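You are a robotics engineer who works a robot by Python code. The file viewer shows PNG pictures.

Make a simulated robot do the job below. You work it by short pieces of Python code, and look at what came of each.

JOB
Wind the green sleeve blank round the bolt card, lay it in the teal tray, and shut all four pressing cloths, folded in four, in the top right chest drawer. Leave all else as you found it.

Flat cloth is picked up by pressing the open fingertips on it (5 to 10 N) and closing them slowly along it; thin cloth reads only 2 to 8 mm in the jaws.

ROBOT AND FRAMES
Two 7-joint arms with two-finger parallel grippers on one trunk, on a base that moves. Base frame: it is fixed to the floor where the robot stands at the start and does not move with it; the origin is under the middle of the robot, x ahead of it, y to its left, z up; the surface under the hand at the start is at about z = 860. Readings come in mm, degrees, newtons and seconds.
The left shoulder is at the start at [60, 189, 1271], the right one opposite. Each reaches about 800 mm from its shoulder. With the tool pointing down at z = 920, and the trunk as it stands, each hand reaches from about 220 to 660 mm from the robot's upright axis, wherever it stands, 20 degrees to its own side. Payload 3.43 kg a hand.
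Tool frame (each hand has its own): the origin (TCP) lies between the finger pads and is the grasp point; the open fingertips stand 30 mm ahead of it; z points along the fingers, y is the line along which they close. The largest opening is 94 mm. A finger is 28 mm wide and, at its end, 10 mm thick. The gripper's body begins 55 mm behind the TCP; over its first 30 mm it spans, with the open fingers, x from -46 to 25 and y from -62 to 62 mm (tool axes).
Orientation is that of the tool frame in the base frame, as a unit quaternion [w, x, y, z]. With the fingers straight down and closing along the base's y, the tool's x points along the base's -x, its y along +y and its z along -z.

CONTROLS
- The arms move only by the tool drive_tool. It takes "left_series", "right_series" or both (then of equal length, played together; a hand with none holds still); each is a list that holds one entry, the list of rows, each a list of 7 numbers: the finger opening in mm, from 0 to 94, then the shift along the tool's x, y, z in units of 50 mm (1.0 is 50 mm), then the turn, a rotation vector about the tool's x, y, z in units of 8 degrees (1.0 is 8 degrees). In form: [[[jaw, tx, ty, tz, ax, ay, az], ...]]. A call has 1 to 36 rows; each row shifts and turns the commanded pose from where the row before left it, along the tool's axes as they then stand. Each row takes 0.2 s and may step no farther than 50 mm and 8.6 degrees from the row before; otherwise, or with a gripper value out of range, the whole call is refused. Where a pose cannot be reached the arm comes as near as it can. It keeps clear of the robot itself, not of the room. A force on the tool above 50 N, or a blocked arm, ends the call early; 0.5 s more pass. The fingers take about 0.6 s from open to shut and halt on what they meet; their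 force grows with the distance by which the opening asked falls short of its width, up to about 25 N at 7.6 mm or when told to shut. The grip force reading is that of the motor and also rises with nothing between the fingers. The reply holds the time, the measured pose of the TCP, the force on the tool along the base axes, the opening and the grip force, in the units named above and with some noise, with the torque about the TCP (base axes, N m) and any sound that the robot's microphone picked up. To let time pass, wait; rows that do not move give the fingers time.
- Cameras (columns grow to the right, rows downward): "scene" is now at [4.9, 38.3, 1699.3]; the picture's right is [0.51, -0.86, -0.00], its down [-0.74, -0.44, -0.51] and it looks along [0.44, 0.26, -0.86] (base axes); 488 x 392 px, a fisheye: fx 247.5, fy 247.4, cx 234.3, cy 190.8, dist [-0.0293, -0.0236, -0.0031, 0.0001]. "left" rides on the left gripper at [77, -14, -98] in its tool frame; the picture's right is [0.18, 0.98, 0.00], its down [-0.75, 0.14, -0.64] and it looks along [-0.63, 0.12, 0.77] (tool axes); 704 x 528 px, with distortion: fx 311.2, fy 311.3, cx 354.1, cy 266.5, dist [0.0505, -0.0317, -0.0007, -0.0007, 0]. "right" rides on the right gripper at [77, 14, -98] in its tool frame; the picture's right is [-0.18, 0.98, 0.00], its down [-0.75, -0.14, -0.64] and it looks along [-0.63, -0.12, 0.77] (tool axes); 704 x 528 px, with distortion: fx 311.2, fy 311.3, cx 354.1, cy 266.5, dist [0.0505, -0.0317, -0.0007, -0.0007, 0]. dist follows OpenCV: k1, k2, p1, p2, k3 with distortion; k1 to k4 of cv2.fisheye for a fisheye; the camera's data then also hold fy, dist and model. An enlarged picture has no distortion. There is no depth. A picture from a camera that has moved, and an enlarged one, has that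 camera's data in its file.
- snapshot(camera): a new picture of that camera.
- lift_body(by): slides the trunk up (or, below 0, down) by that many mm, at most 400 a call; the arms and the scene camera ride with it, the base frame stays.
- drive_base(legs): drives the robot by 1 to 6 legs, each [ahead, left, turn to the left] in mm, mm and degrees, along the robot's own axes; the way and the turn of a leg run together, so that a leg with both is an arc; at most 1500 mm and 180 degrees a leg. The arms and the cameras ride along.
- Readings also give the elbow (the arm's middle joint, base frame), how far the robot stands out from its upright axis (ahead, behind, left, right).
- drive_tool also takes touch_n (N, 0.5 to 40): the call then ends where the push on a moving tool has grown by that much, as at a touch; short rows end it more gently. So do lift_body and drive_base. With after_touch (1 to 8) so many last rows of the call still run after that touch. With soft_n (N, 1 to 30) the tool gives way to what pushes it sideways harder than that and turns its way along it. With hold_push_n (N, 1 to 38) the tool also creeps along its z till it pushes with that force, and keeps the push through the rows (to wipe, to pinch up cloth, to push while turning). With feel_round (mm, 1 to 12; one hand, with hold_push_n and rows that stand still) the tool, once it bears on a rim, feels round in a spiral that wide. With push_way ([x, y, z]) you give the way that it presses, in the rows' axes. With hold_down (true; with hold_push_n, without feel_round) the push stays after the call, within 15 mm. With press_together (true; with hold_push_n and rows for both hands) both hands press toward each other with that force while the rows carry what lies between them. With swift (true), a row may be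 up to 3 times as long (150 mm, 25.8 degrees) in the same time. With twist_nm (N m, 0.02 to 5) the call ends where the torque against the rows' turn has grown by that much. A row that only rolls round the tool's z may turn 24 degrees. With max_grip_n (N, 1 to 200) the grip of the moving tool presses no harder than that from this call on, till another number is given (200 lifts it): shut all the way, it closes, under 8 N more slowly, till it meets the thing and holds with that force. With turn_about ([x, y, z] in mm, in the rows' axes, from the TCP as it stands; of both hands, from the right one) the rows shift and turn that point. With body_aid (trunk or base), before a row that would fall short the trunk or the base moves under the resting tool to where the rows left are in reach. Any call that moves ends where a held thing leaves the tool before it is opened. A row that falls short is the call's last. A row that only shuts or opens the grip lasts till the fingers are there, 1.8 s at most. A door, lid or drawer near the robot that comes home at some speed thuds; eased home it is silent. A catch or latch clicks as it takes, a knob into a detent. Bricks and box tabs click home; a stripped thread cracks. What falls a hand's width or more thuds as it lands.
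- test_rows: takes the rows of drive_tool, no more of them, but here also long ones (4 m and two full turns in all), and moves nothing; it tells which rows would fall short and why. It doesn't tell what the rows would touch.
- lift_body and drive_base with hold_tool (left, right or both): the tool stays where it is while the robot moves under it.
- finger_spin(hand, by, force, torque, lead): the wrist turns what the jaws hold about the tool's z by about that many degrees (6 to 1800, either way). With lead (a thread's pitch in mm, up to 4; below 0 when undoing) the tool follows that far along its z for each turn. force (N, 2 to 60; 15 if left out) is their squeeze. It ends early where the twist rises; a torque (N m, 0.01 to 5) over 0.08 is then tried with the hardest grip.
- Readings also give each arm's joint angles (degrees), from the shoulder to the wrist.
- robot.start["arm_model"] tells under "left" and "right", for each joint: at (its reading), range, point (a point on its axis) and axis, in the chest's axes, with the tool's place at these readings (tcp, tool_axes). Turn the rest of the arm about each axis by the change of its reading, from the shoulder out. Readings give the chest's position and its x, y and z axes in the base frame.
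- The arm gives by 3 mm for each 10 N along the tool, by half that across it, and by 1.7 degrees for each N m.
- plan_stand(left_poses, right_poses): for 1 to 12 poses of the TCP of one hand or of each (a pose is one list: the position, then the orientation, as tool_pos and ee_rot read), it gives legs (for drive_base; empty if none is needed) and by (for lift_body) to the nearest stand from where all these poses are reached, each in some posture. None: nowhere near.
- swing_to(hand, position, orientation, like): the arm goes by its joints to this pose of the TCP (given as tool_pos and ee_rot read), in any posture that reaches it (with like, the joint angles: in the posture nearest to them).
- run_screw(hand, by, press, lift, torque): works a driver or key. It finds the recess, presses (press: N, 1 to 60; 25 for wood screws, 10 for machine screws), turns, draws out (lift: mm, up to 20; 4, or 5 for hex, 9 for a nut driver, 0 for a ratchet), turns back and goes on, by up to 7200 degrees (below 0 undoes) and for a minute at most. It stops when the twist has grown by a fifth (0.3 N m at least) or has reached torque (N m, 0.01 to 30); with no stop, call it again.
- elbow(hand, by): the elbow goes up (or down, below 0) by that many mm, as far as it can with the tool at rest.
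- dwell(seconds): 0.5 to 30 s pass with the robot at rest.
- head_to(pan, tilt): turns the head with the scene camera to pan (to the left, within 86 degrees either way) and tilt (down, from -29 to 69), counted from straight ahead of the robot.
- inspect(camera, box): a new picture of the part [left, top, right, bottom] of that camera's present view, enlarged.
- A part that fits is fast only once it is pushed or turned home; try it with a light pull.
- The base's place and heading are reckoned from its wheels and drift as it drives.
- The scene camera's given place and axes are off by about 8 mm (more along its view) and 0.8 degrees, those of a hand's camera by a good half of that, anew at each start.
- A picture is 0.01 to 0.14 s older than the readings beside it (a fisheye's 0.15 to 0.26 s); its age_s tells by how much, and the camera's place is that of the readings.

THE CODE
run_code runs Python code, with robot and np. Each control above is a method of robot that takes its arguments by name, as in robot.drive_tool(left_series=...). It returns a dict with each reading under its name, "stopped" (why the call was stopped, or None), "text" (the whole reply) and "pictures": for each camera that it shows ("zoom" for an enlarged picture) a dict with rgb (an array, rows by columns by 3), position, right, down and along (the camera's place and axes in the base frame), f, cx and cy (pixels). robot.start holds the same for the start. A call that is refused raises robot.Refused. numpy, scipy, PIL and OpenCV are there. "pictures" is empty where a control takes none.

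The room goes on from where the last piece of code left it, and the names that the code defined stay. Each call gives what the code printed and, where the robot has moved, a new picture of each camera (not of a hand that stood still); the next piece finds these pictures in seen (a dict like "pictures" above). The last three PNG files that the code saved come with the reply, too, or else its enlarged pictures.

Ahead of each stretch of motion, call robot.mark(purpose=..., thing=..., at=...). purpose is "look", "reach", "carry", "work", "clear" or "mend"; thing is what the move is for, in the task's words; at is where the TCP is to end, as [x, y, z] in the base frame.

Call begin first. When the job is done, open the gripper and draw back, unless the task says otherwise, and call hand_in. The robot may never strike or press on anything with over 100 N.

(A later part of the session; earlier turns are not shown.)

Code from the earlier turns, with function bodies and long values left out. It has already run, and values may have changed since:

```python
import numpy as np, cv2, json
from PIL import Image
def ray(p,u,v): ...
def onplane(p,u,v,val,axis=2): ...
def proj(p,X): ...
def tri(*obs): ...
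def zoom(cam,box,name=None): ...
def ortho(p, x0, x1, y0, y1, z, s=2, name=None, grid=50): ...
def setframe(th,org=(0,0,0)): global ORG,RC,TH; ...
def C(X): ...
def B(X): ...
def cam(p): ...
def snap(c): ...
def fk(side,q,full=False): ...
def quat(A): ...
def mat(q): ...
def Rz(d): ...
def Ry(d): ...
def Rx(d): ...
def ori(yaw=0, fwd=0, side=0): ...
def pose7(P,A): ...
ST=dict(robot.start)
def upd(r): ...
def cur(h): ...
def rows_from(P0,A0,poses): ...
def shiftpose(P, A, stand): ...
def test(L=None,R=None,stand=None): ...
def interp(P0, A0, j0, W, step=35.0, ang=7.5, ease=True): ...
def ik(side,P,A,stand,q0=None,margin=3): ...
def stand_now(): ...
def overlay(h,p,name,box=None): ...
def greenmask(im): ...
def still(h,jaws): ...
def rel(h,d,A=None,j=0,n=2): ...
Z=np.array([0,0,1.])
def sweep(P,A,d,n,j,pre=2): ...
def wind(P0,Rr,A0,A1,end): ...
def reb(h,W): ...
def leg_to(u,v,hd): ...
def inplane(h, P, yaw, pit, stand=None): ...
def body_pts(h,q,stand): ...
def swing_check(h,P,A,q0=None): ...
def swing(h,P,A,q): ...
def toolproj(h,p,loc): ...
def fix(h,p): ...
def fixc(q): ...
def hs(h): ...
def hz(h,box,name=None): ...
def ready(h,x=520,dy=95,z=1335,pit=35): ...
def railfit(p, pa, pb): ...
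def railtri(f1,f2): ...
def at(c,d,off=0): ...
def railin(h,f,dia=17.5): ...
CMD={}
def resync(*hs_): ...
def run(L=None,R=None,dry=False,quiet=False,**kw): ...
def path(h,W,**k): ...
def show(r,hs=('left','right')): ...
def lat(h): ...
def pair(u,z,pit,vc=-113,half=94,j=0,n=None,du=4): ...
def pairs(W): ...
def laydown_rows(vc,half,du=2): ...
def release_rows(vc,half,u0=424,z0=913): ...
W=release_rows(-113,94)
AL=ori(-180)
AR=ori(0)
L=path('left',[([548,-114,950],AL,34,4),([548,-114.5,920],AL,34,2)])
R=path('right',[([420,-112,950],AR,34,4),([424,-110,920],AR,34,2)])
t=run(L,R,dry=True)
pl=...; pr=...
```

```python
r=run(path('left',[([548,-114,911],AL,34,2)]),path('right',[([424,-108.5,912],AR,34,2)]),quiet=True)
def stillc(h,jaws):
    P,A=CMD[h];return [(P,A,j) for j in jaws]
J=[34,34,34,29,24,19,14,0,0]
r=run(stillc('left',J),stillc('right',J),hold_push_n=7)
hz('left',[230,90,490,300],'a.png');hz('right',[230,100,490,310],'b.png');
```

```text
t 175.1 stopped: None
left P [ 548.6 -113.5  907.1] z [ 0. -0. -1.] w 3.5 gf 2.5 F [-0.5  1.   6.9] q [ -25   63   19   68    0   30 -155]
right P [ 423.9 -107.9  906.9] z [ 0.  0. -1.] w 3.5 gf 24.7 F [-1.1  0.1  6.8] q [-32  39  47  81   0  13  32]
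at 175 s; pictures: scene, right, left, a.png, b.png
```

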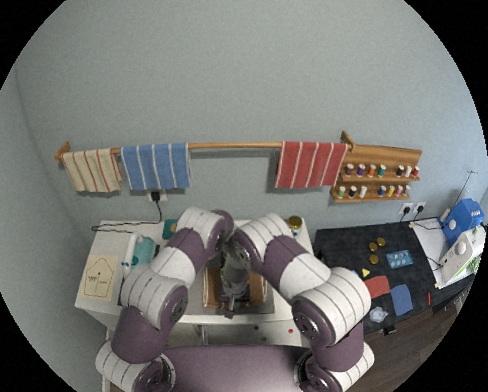

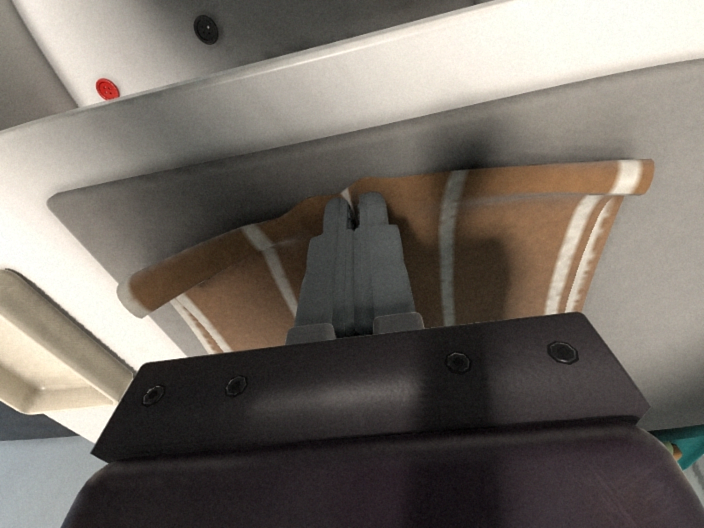

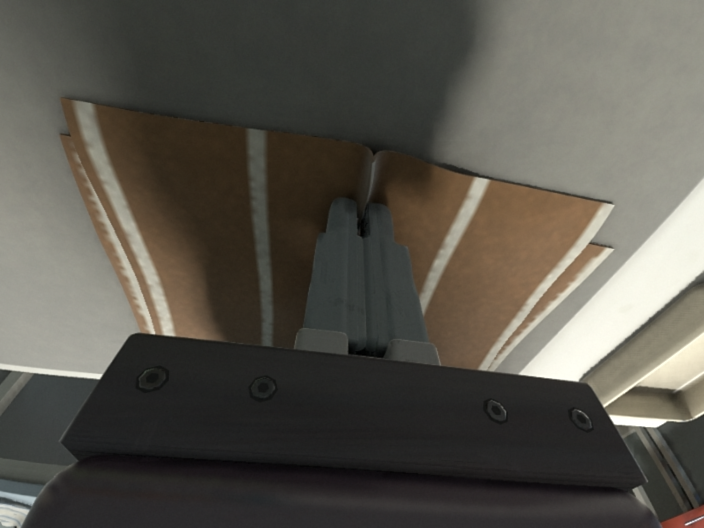

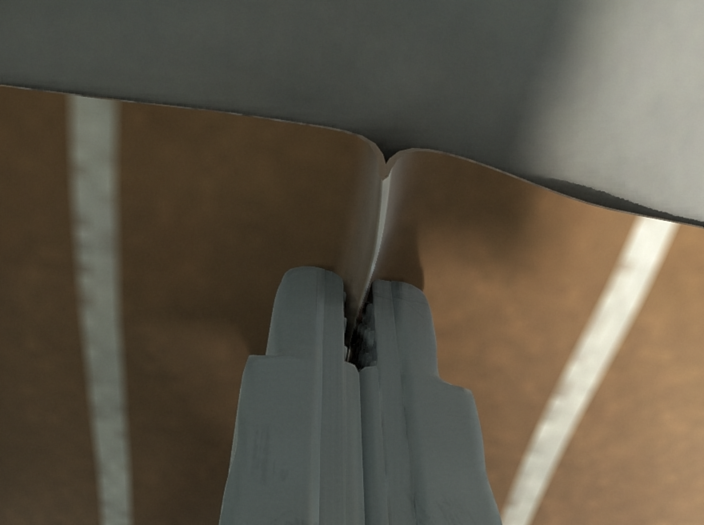

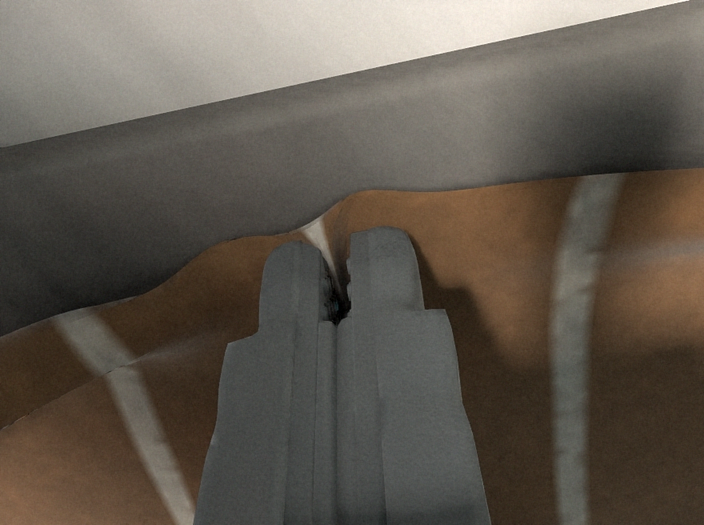

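```python
pl2=hs('left');pr2=hs('right')
print('before: top corners',onplane(pl,44,86,879).round(),onplane(pl,622,200,879).round(),'left edge',onplane(pl,100,218,879).round(),'right edge',onplane(pl,560,275,879).round())
print('now: top corners',onplane(pl2,62,98,879).round(),onplane(pl2,614,205,879).round())
print('now: bottom corners',onplane(pl2,60,135,877).round(),onplane(pl2,614,249,877).round())
Image.fromarray(np.vstack([ortho(pl,480,600,-270,40,878,3,None,10),ortho(pl2,480,600,-270,40,878,3,None,10)])).save('a.png')
Image.fromarray(np.vstack([ortho(pr,380,500,-270,40,878,3,None,10),ortho(pr2,380,500,-270,40,878,3,None,10)])).save('b.png')
```

```text
before: top corners [578.  15. 879.] [ 576. -241.  879.] left edge [518.  12. 879.] right edge [ 527. -240.  879.]
now: top corners [580.  -1. 879.] [ 577. -226.  879.]
now: bottom corners [565.   7. 877.] [ 555. -245.  877.]
at 175 s; pictures: a.png, b.png
```

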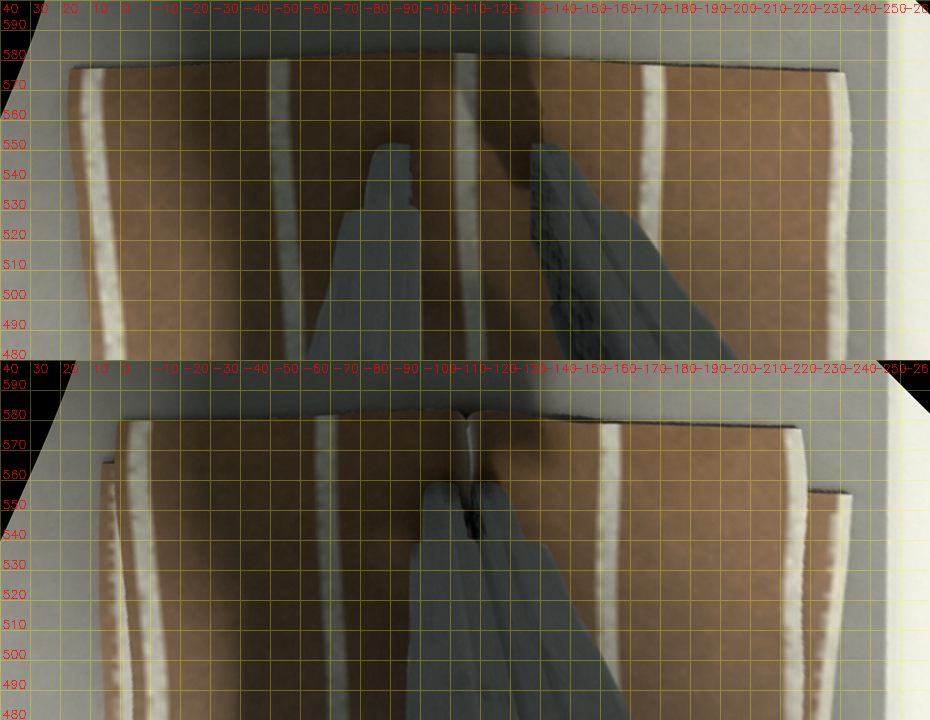

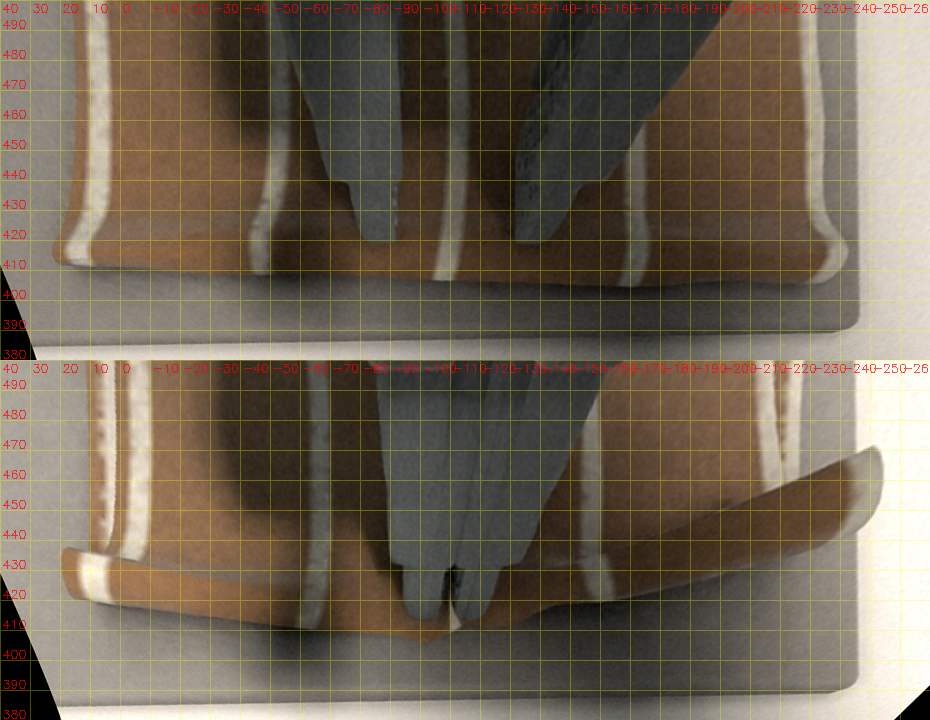

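```python
robot.mark(purpose='mend',thing='brown pressing cloth: bare the lower layer at the hem',at=list(B([514,-114,907])))
PL,AL_=CMD['left'];PR,AR_=CMD['right'];U=np.array([1.,0,0])
L=[(PL,AL_,0)]+[(PL-U*d,AL_,0) for d in(4,8,12,16)]
R=[(PR+Z*5,AR_,0)]+[(PR+Z*6-U*d,AR_,0) for d in(4,8,12,16)]
r=run(L,R)
pl3=hs('left');pr3=hs('right')
Image.fromarray(np.vstack([ortho(pl3,480,600,-270,40,878,3,None,10),ortho(pr3,370,490,-270,40,878,3,None,10)])).save('a.png')
```

```text
t 177.1 stopped: None
left P [ 536.5 -114.   907.2] z [ 0. -0. -1.] w 3.2 gf 2.5 F [-0.1  0.1  7.5] q [ -25   61   20   72    0   27 -154]
right P [ 408.3 -107.7  909.8] z [ 0.  0. -1.] w 2.2 gf 24.3 F [ 4.3  0.  -0.7] q [-34  36  49  84  -1  10  34]
at 177 s; pictures: scene, right, left, a.png
```

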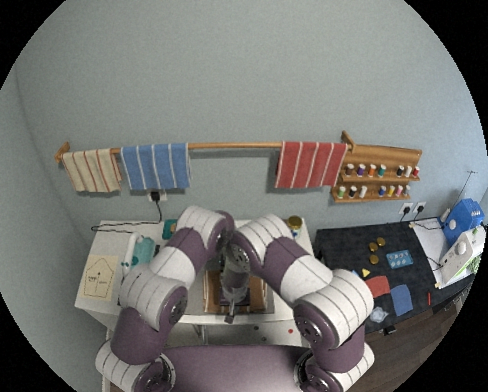

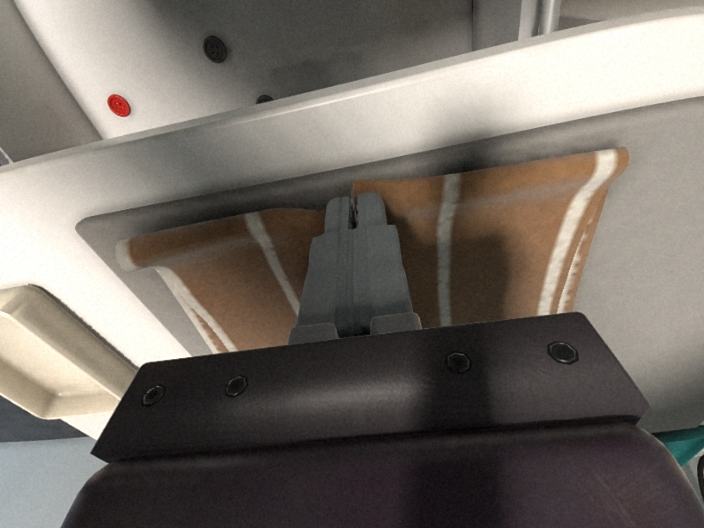

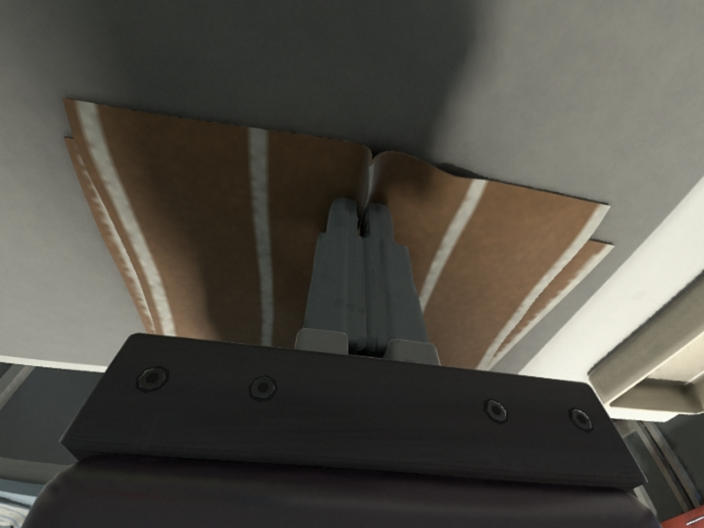

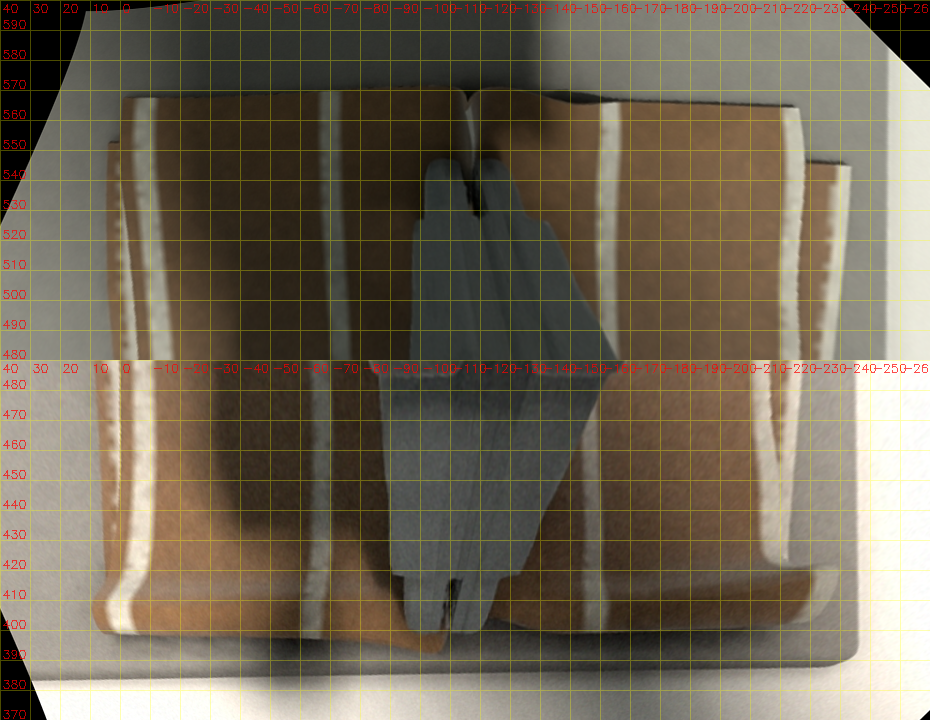

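```python
robot.mark(purpose='mend',thing='brown pressing cloth: turn it over so the longer layer lies below',at=list(B([415,-212,910])))
PL,_=cur('left');PR,_=cur('right');resync()
L=[(PL-Z*1,AL,j) for j in(12,20,28,34)];R=[(PR+U*3-Z*1.5,AR,j) for j in(12,20,28,34)]
r=run(L,R,quiet=True)
L=path('left',[(PL+Z*30,AL,34,1),([500,-60,985],ori(-140),34,5),([425,-14,965],ori(-90),34,7)])
R=path('right',[(PR+U*3+Z*28,AR,34,1),([410,-165,985],ori(40),34,5),([425,-213,965],ori(90),34,7)])
t=run(L,R,dry=True)
if 'short' not in t:
    r=run(L,R)
    pl=hs('left');pr=hs('right')
    Image.fromarray(np.hstack([ortho(pl,370,600,-270,40,880,1.8,None,20),ortho(pr,370,600,-270,40,880,1.8,None,20)])).save('a.png')
    zoom('scene',[170,235,300,335],'b.png')
```

```text
13 rows: every row is in reach
t 182.2 stopped: None
left P [423.4 -13.2 963.1] z [-0. -0. -1.] w 33.8 gf 0.0 F [ 0.2 -0.  -0.1] q [-17  32  35 105   1   8 -74]
right P [ 424.4 -214.3  964.4] z [-0. -0. -1.] w 34.0 gf 0.0 F [-0.3  0.4 -0.6] q [-15  24  49  96  -1  11 -74]
at 182 s; pictures: scene, right, left, a.png, b.png
```

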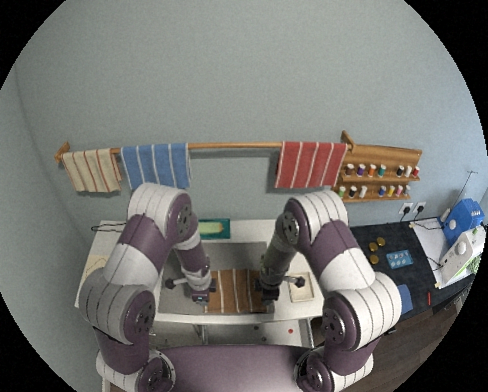

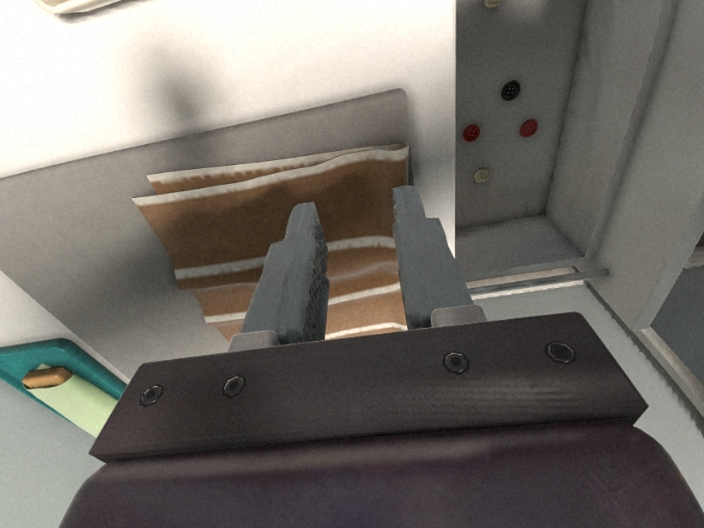

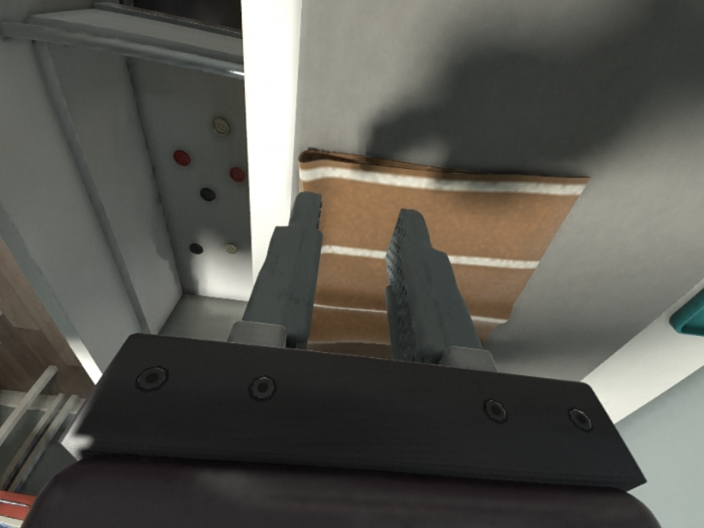

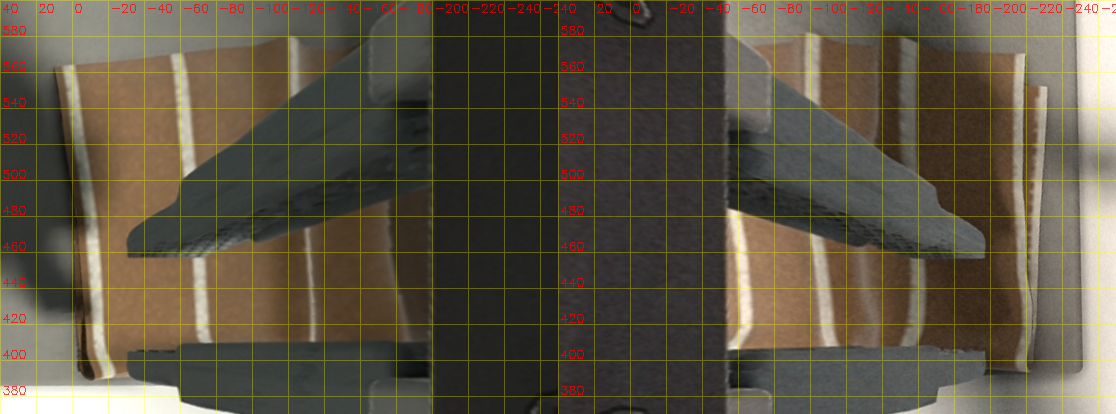

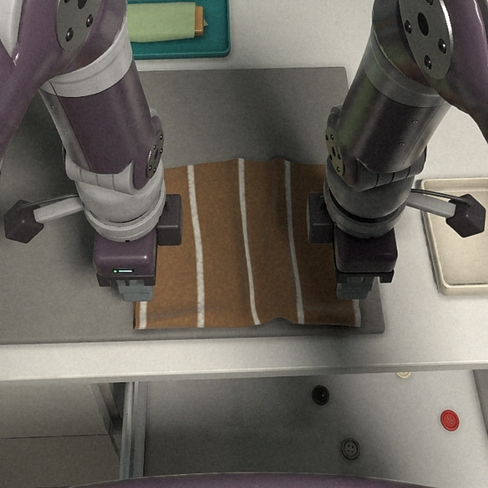

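```python
AL=ori(-90);AR=ori(90)
L=path('left',[([405,-27,925],AL,30,2),([405,-27,910],AL,30,2),([405,-27,907.2],AL,30,1),([405,-27,907.2],AL,30,1)])
R=path('right',[([407,-201,925],AR,30,2),([407,-201,910],AR,30,2),([407,-201,907.2],AR,30,1),([407,-201,907.2],AR,30,1)])
t=run(L,R,dry=True)
if 'short' not in t:
    r=run(L,R)
    hz('left',[230,110,490,310],'a.png');hz('right',[230,110,490,310],'b.png')
```

```text
6 rows: every row is in reach
t 183.5 stopped: None
left P [405.2 -27.3 906.9] z [-0.  0. -1.] w 29.8 gf 0.2 F [0.4 0.1 0.9] q [-21  40  40  99  -4   1 -65]
right P [ 406.1 -201.8  907.4] z [-0. -0. -1.] w 30.0 gf 0.2 F [ 0.1 -0.1  1.8] q [-18  32  53  91  -2   4 -70]
at 184 s; pictures: scene, right, left, a.png, b.png
```

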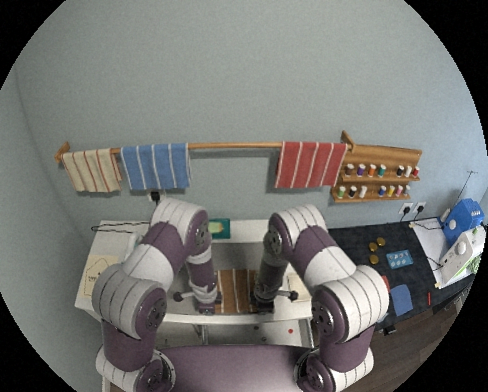

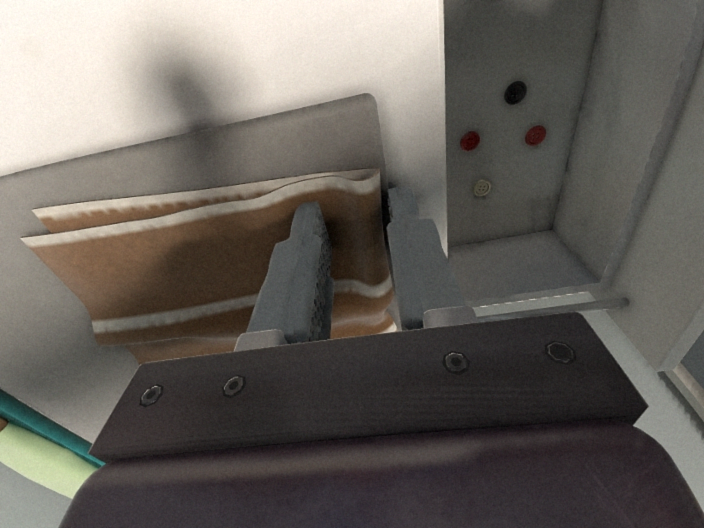

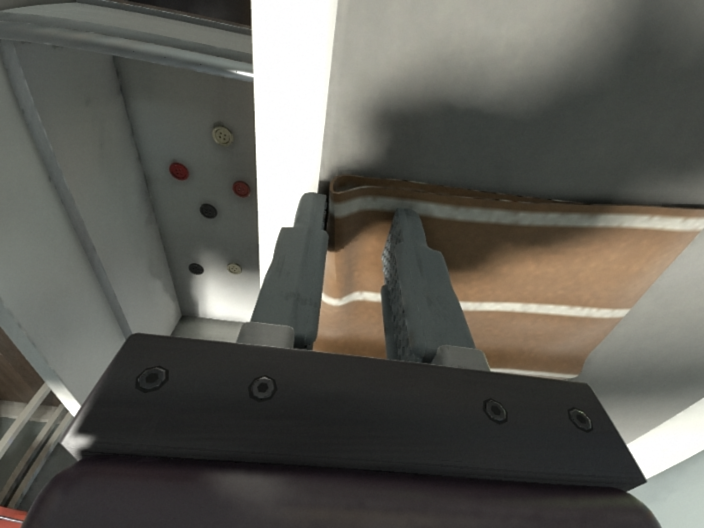

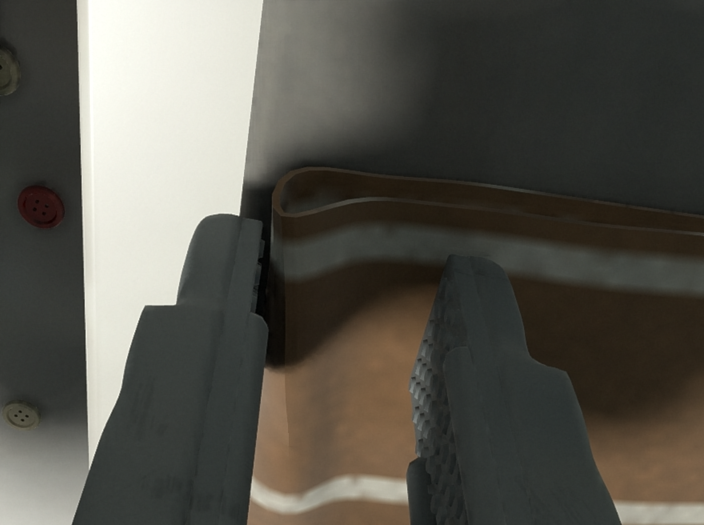

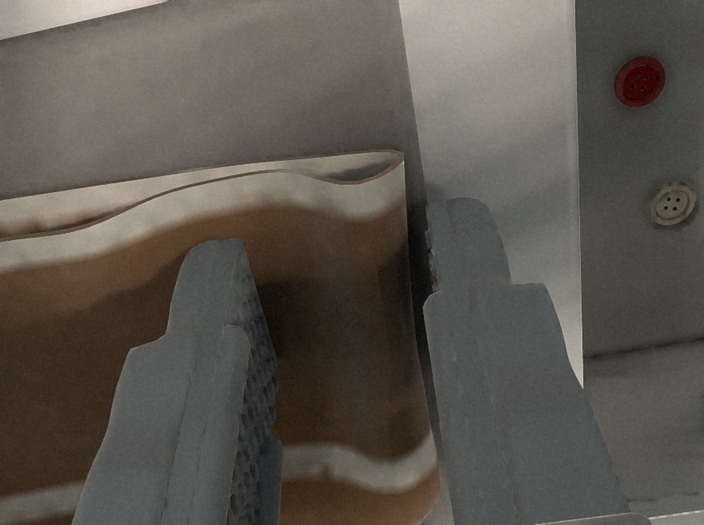

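```python
def closing(P,A,j0,dirn,js=(30,25,20,15,0,0)):
    return [(np.array(P,float)+dirn*(j0-max(j,5))/2,A,j) for j in js]
L=closing([405,-27,906.0],AL,30,U);R=closing([407,-201,906.4],AR,30,U)
r=run(L,R)
hz('left',[230,110,490,310],'a.png');hz('right',[230,110,490,310],'b.png');
```

```text
t 185.1 stopped: None
left P [416.3 -26.9 906.4] z [-0.01  0.   -1.  ] w 6.2 gf 2.6 F [-1.7 -0.   3. ] q [-20  42  37  98  -3   3 -67]
right P [ 418.1 -201.6  907.1] z [-0.01 -0.01 -1.  ] w 5.0 gf 2.9 F [-3.1  0.4  5.2] q [-18  34  51  89  -1   7 -71]
at 185 s; pictures: scene, right, left, a.png, b.png
```

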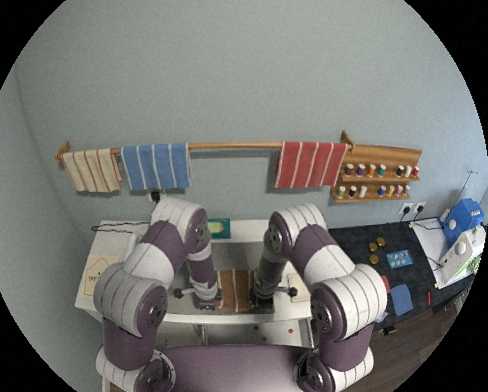

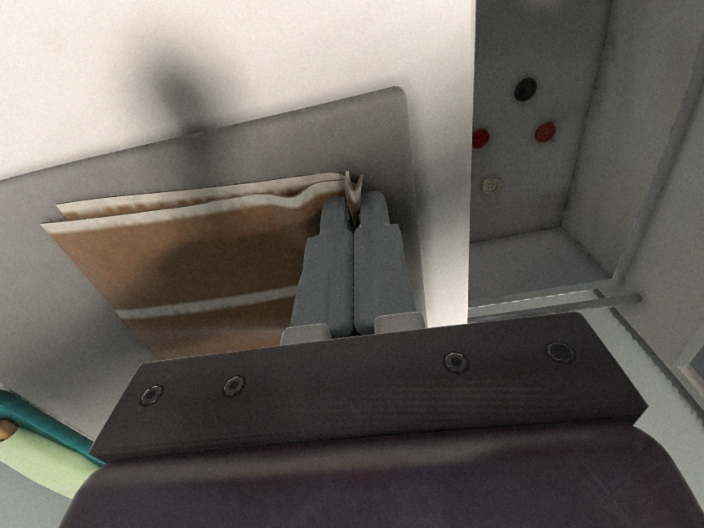

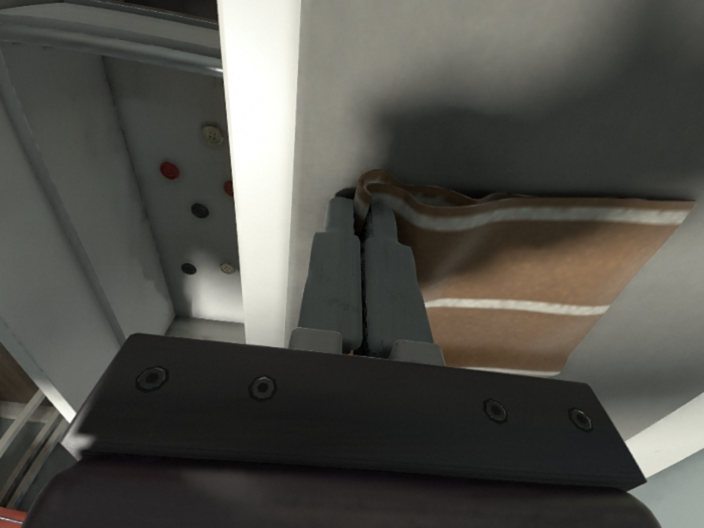

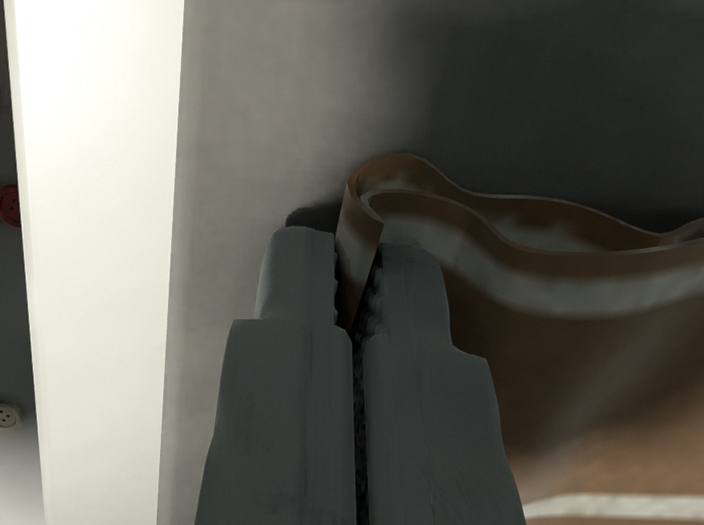

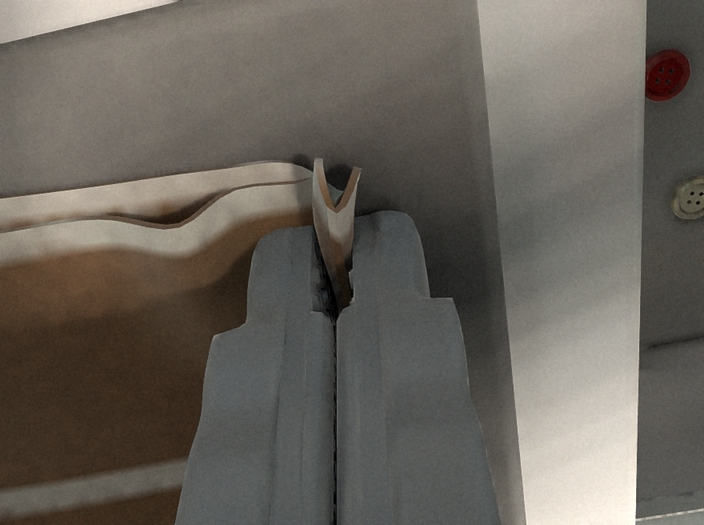

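```python
L=path('left',[([418,-27,911],AL,0,1),([418,-27,911],AL,0,1),([430,-22,945],AL,0,2),([450,-19,1000],AL,0,3),([465,-18,1045],AL,0,2)])
R=path('right',[([420,-201,911],AR,0,1),([420,-201,911],AR,0,1),([432,-206,945],AR,0,2),([452,-209,1000],AR,0,3),([467,-210,1045],AR,0,2)])
r=run(L[:4],R[:4],max_grip_n=200)
if all(ST[h+'_finger_force']>6 for h in('left','right')):
    r=run(L[4:],R[4:])
zoom('scene',[170,215,310,335],'a.png');
```

```text
t 186.4 stopped: None
left P [430.3 -22.1 944.7] z [-0.01  0.01 -1.  ] w 2.5 gf 25.4 F [0.1 0.1 0.1] q [-19  37  34 101  -1   8 -70]
right P [ 431.8 -206.6  944.4] z [-0. -0. -1.] w 3.5 gf 24.5 F [-0.1  0.3 -0.4] q [-16  28  49  92  -1  11 -72]
t 187.9 stopped: None
left P [ 465.7  -18.6 1044.1] z [-0.01  0.01 -1.  ] w 2.5 gf 24.9 F [-0.  -1.   0.2] q [-16  26  26 104   0  25 -74]
right P [ 467.5 -210.5 1044.8] z [-0. -0. -1.] w 3.5 gf 24.7 F [ 0.2  1.2 -0.3] q [-14  18  40  95   0  27 -76]
at 189 s; pictures: scene, right, left, a.png
```

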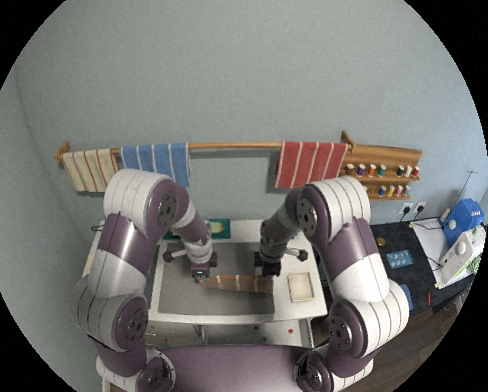

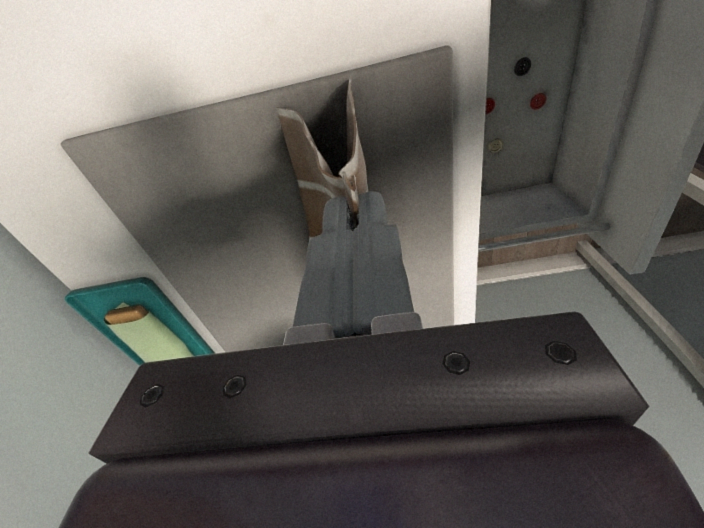

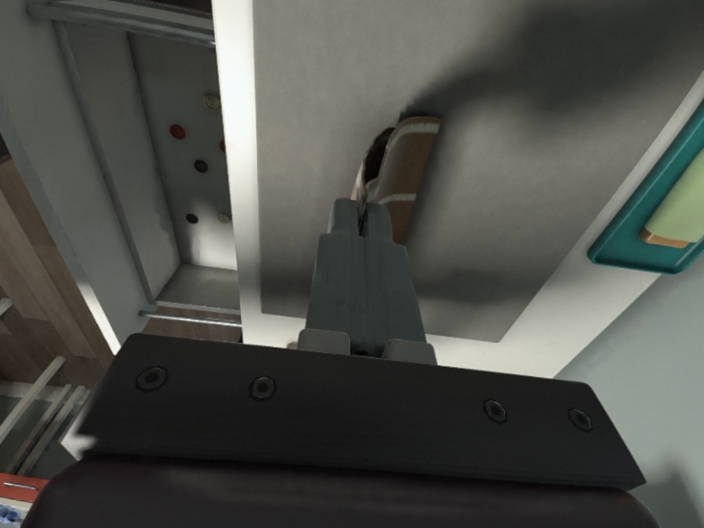

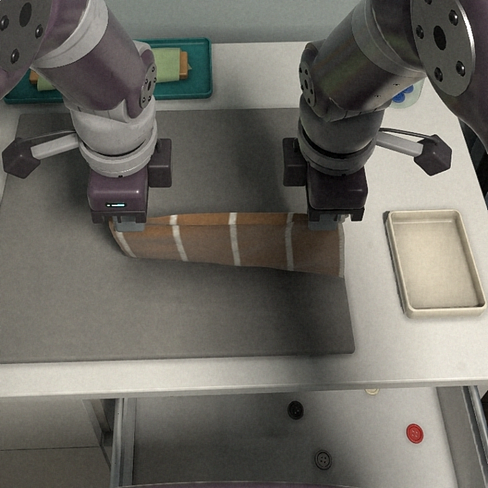

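```python
vc=-108;hf=95.5
W=[pair(452,1078,0,vc,hf,n=2,du=2),pair(405,1080,0,vc,hf,n=2,du=2),pair(398,1066,0,vc,hf,n=2,du=2),pair(418,1040,0,vc,hf,n=2,du=2),pair(460,1004,0,vc,hf,n=2,du=2),pair(515,958,0,vc,hf,n=3,du=2),pair(552,926,0,vc,hf,n=2,du=2),pair(572,914,0,vc,hf,n=2,du=2)]
L,R=pairs(W)
t=run(L,R,dry=True)
if 'short' not in t:
    r=run(L,R)
    pl=hs('left');pr=hs('right')
    Image.fromarray(np.hstack([ortho(pl,370,600,-270,40,878,1.8,None,20),ortho(pr,370,600,-270,40,878,1.8,None,20)])).save('a.png')
    zoom('scene',[170,235,300,335],'b.png')
```

```text
17 rows: every row is in reach
t 192.6 stopped: None
left P [572.5 -13.5 914.2] z [-0.01  0.   -1.  ] w 2.5 gf 25.5 F [-0.4 -0.7  3.7] q [-12  60  21  70  -1  29 -78]
right P [ 572.9 -204.5  913.3] z [-0.   -0.01 -1.  ] w 3.8 gf 24.8 F [-1.7  0.8  2.3] q [-12  55  32  62   0  31 -78]
at 193 s; pictures: scene, right, left, a.png, b.png
```

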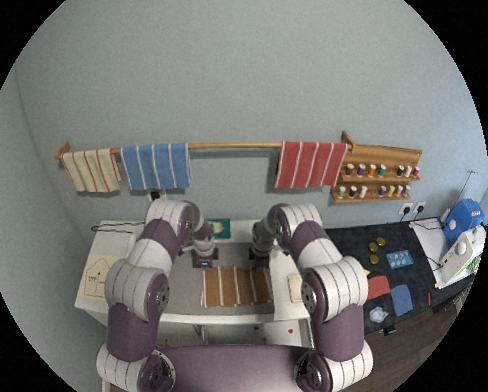

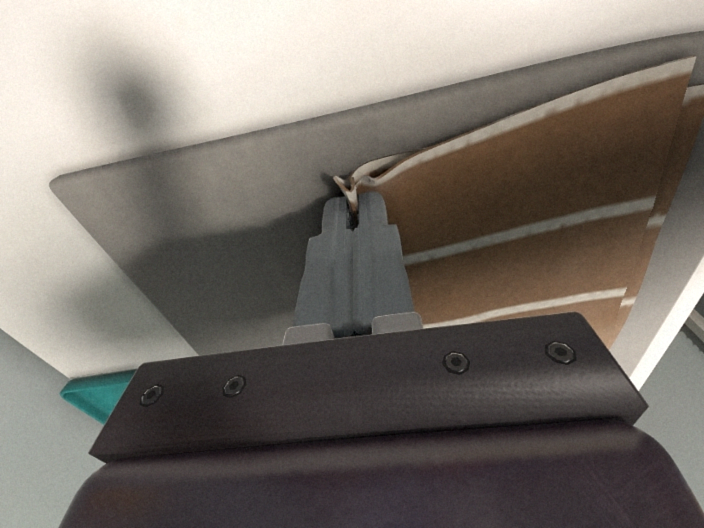

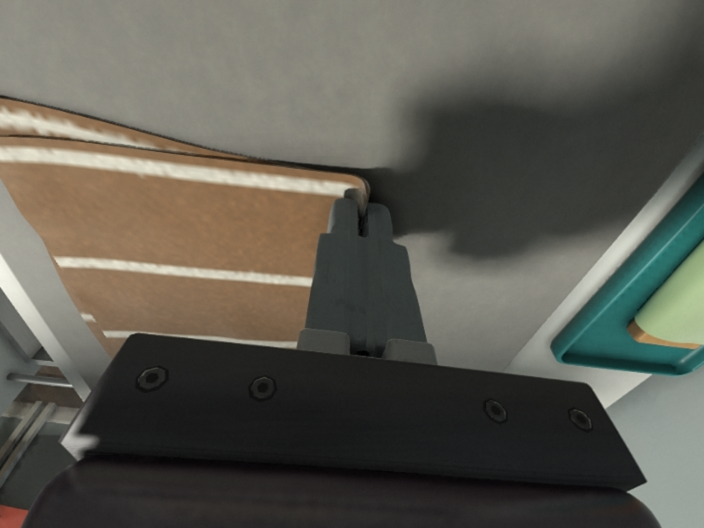

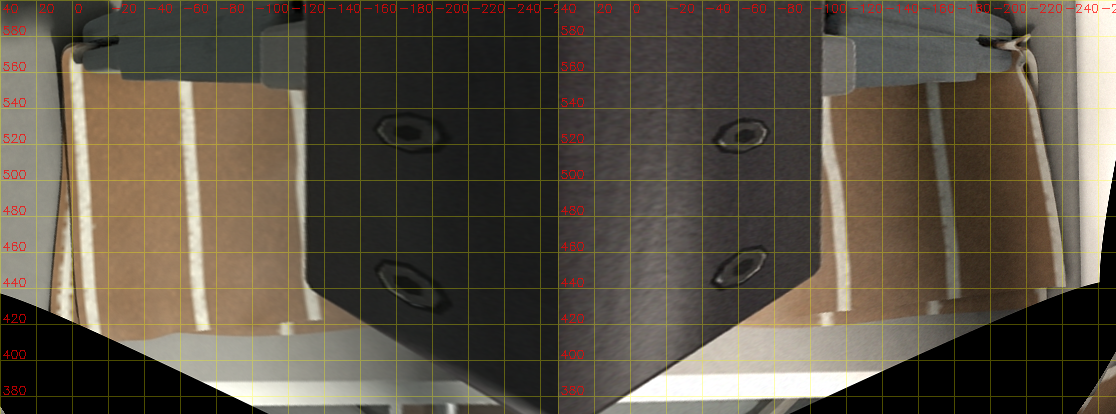

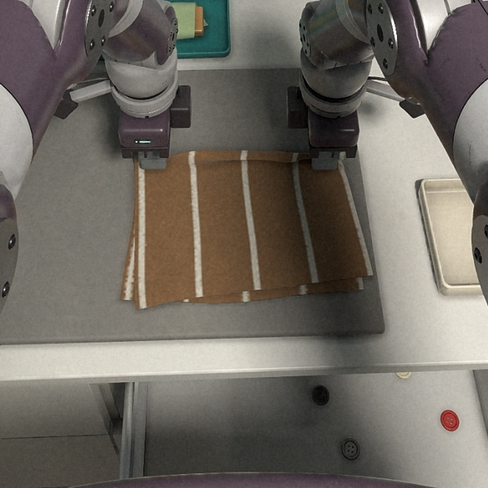

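```python
robot.mark(purpose='reach',thing='middle line of the brown pressing cloth',at=list(B([412,-112,907])))
W=[pair(577,913,0,vc,hf,16,1,1),pair(587,911,0,vc,hf,20,1,1),pair(599,911,0,vc,hf,24,1,1),pair(604,935,0,vc,hf,28,1,1)]
L=path('left',[w[0] for w in W]+[([595,-25,975],ori(-110),30,3),([575,-108,965],ori(-180),30,9)])
R=path('right',[w[1] for w in W]+[([555,-215,975],ori(70),28,3),([405,-150,975],ori(15),28,7),([402,-112,950],ori(0),28,2)])
t=run(L,R,dry=True)
if 'short' not in t:
    r=run(L,R)
    pl=hs('left');pr=hs('right')
    Image.fromarray(np.vstack([ortho(pl,500,620,-260,40,879,3,None,10),ortho(pr,380,500,-260,40,877,3,None,10)])).save('a.png')
```

```text
16 rows: every row is in reach
t 196.2 stopped: None
left P [ 575.4 -108.7  963.6] z [-0.01  0.   -1.  ] w 30.5 gf 0.1 F [0.  0.2 0.2] q [ -23   58   17   67    0   38 -158]
right P [ 401.7 -112.3  949.4] z [-0.01 -0.01 -1.  ] w 27.8 gf 0.0 F [-0.6  0.6  0.2] q [-33  29  47  91   0  14  34]
at 196 s; pictures: scene, right, left, a.png
```

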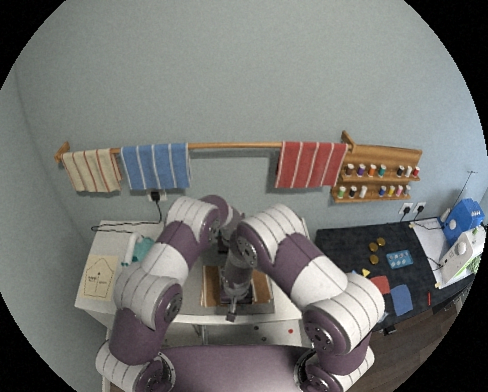

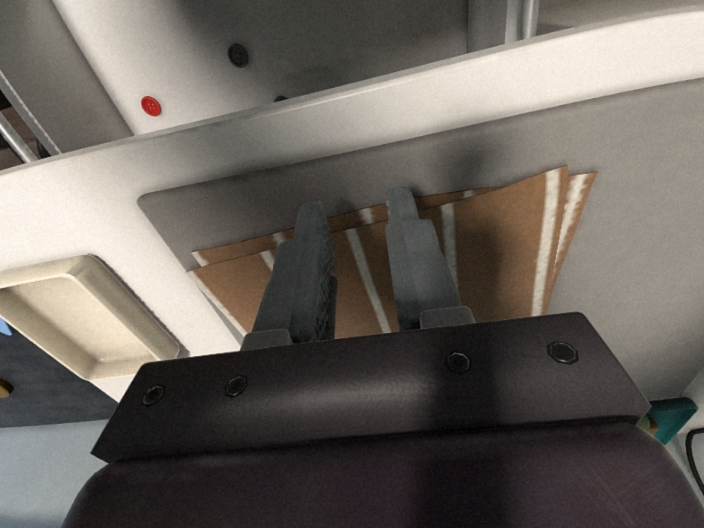

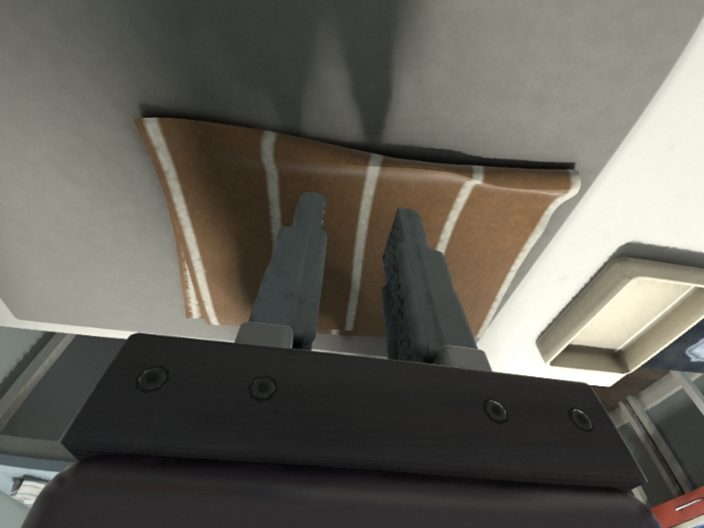

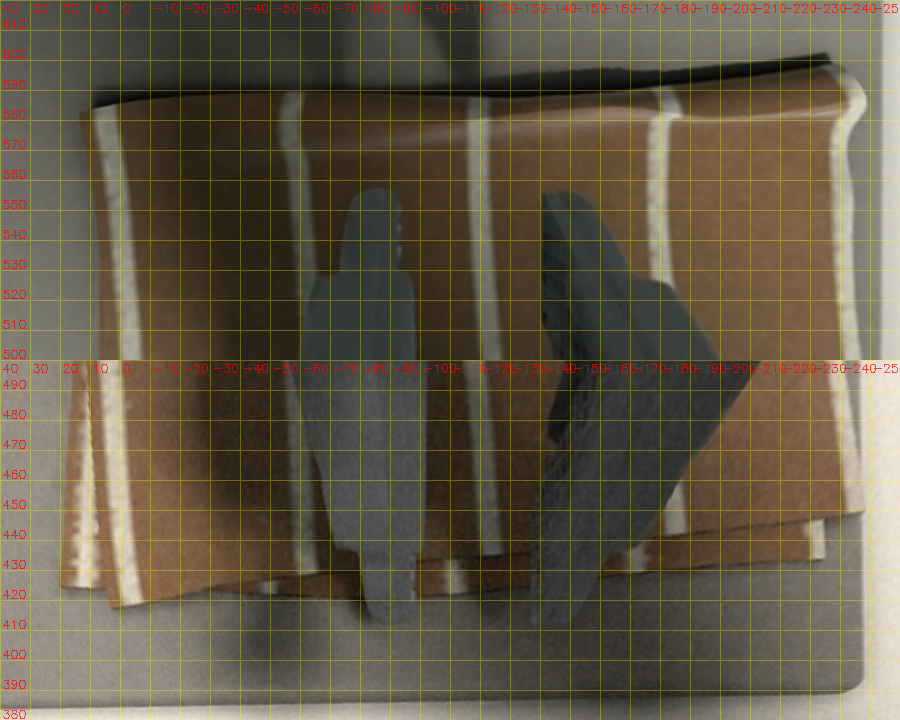

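```python
AL=ori(-180);AR=ori(0)
L=path('left',[([572,-115.5,925],AL,32,2),([572,-115.5,910],AL,32,2)])
R=path('right',[([422,-112,925],AR,32,2),([423,-112,909],AR,32,2)])
r=run(L,R)
pr=hz('right',[250,110,470,290],'a.png');ortho(pr,395,465,-160,-70,877,7,'b.png',10);
```

```text
t 197.3 stopped: None
left P [ 572.3 -115.8  909. ] z [-0.01  0.   -1.  ] w 30.5 gf 0.0 F [0.1 0.4 1.4] q [ -24   66   17   61    0   36 -157]
right P [ 423.5 -112.8  908. ] z [-0.01 -0.01 -1.  ] w 31.8 gf 0.1 F [-1.4  0.2  1.7] q [-31  39  46  82   0  13  32]
at 197 s; pictures: scene, right, left, a.png, b.png
```

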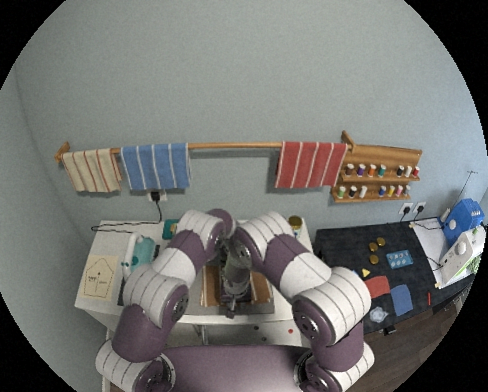

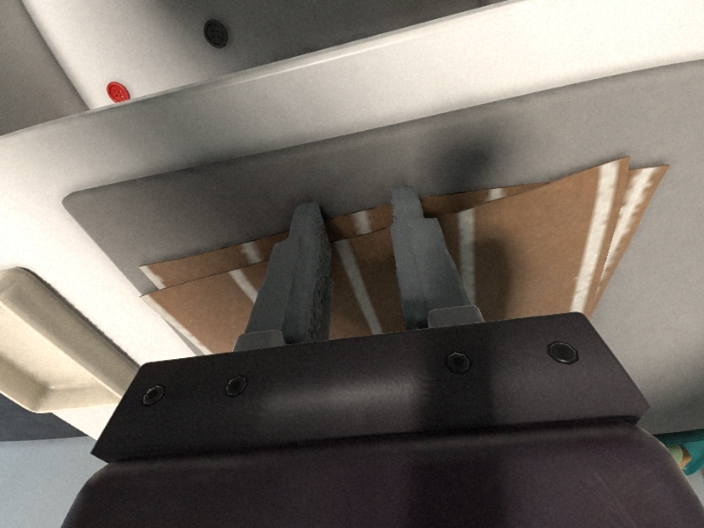

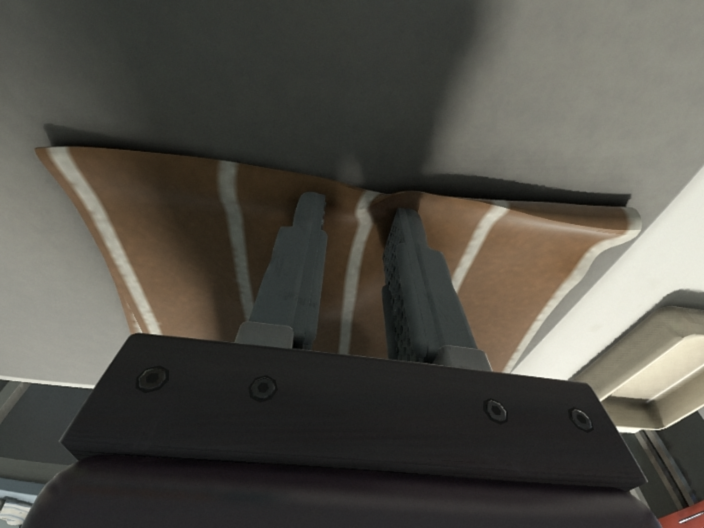

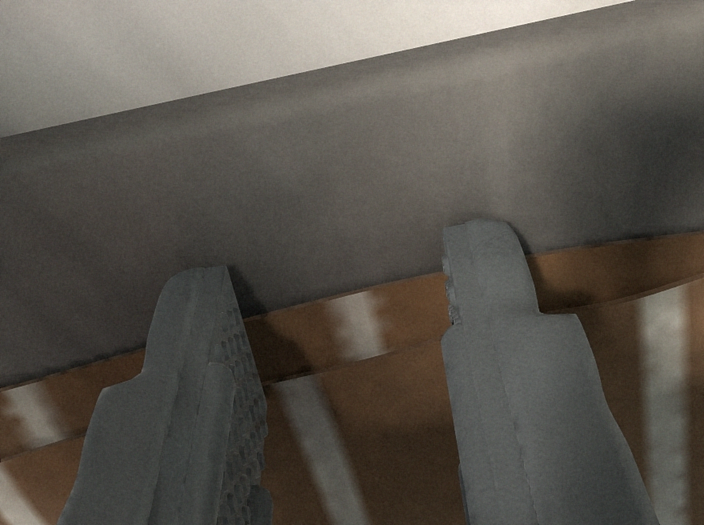

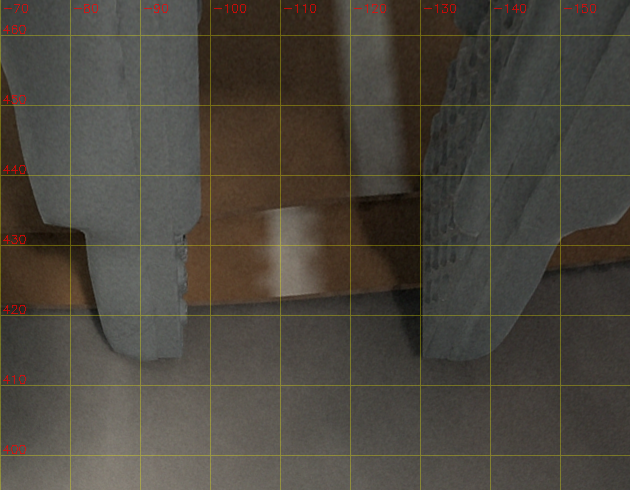

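```python
J=[31,31,26,21,16,12,0,0]
PL,PR=np.array([572,-115.5,909]),np.array([421.5,-112.5,908.5])
r=run([(PL,AL,j) for j in J],[(PR,AR,j) for j in J],hold_push_n=6)
PL,_=cur('left');PR,_=cur('right')
robot.mark(purpose='work',thing='fold the brown pressing cloth in four by lifting its middle line',at=list(B(PR+Z*140)))
r=run([(PL+Z*z,AL,0) for z in(3,3,10,20)],[(PR+Z*z,AR,0) for z in(3,3,10,20)],max_grip_n=200)
hz('left',[230,110,490,310],'a.png');hz('right',[230,110,490,310],'b.png');
```

```text
t 204.1 stopped: None
left P [ 572.3 -116.1  907.5] z [ 0. -0. -1.] w 2.8 gf 4.1 F [-0.5  0.7  5.5] q [ -24   66   18   61    0   35 -156]
right P [ 422.1 -113.   907.4] z [-0.  0. -1.] w 3.5 gf 2.9 F [0.2 1.1 6.2] q [-31  39  46  83   0  12  32]
t 205.3 stopped: None
left P [ 571.7 -116.5  926.9] z [-0.01  0.   -1.  ] w 2.5 gf 3.2 F [0.1 0.1 0. ] q [ -24   63   18   63    0   36 -157]
right P [ 421.2 -114.2  927.4] z [ 0.  0. -1.] w 1.2 gf 25.2 F [-0.4  0.7 -0.2] q [-31  35  46  86   0  13  31]
at 205 s; pictures: scene, right, left, a.png, b.png
```

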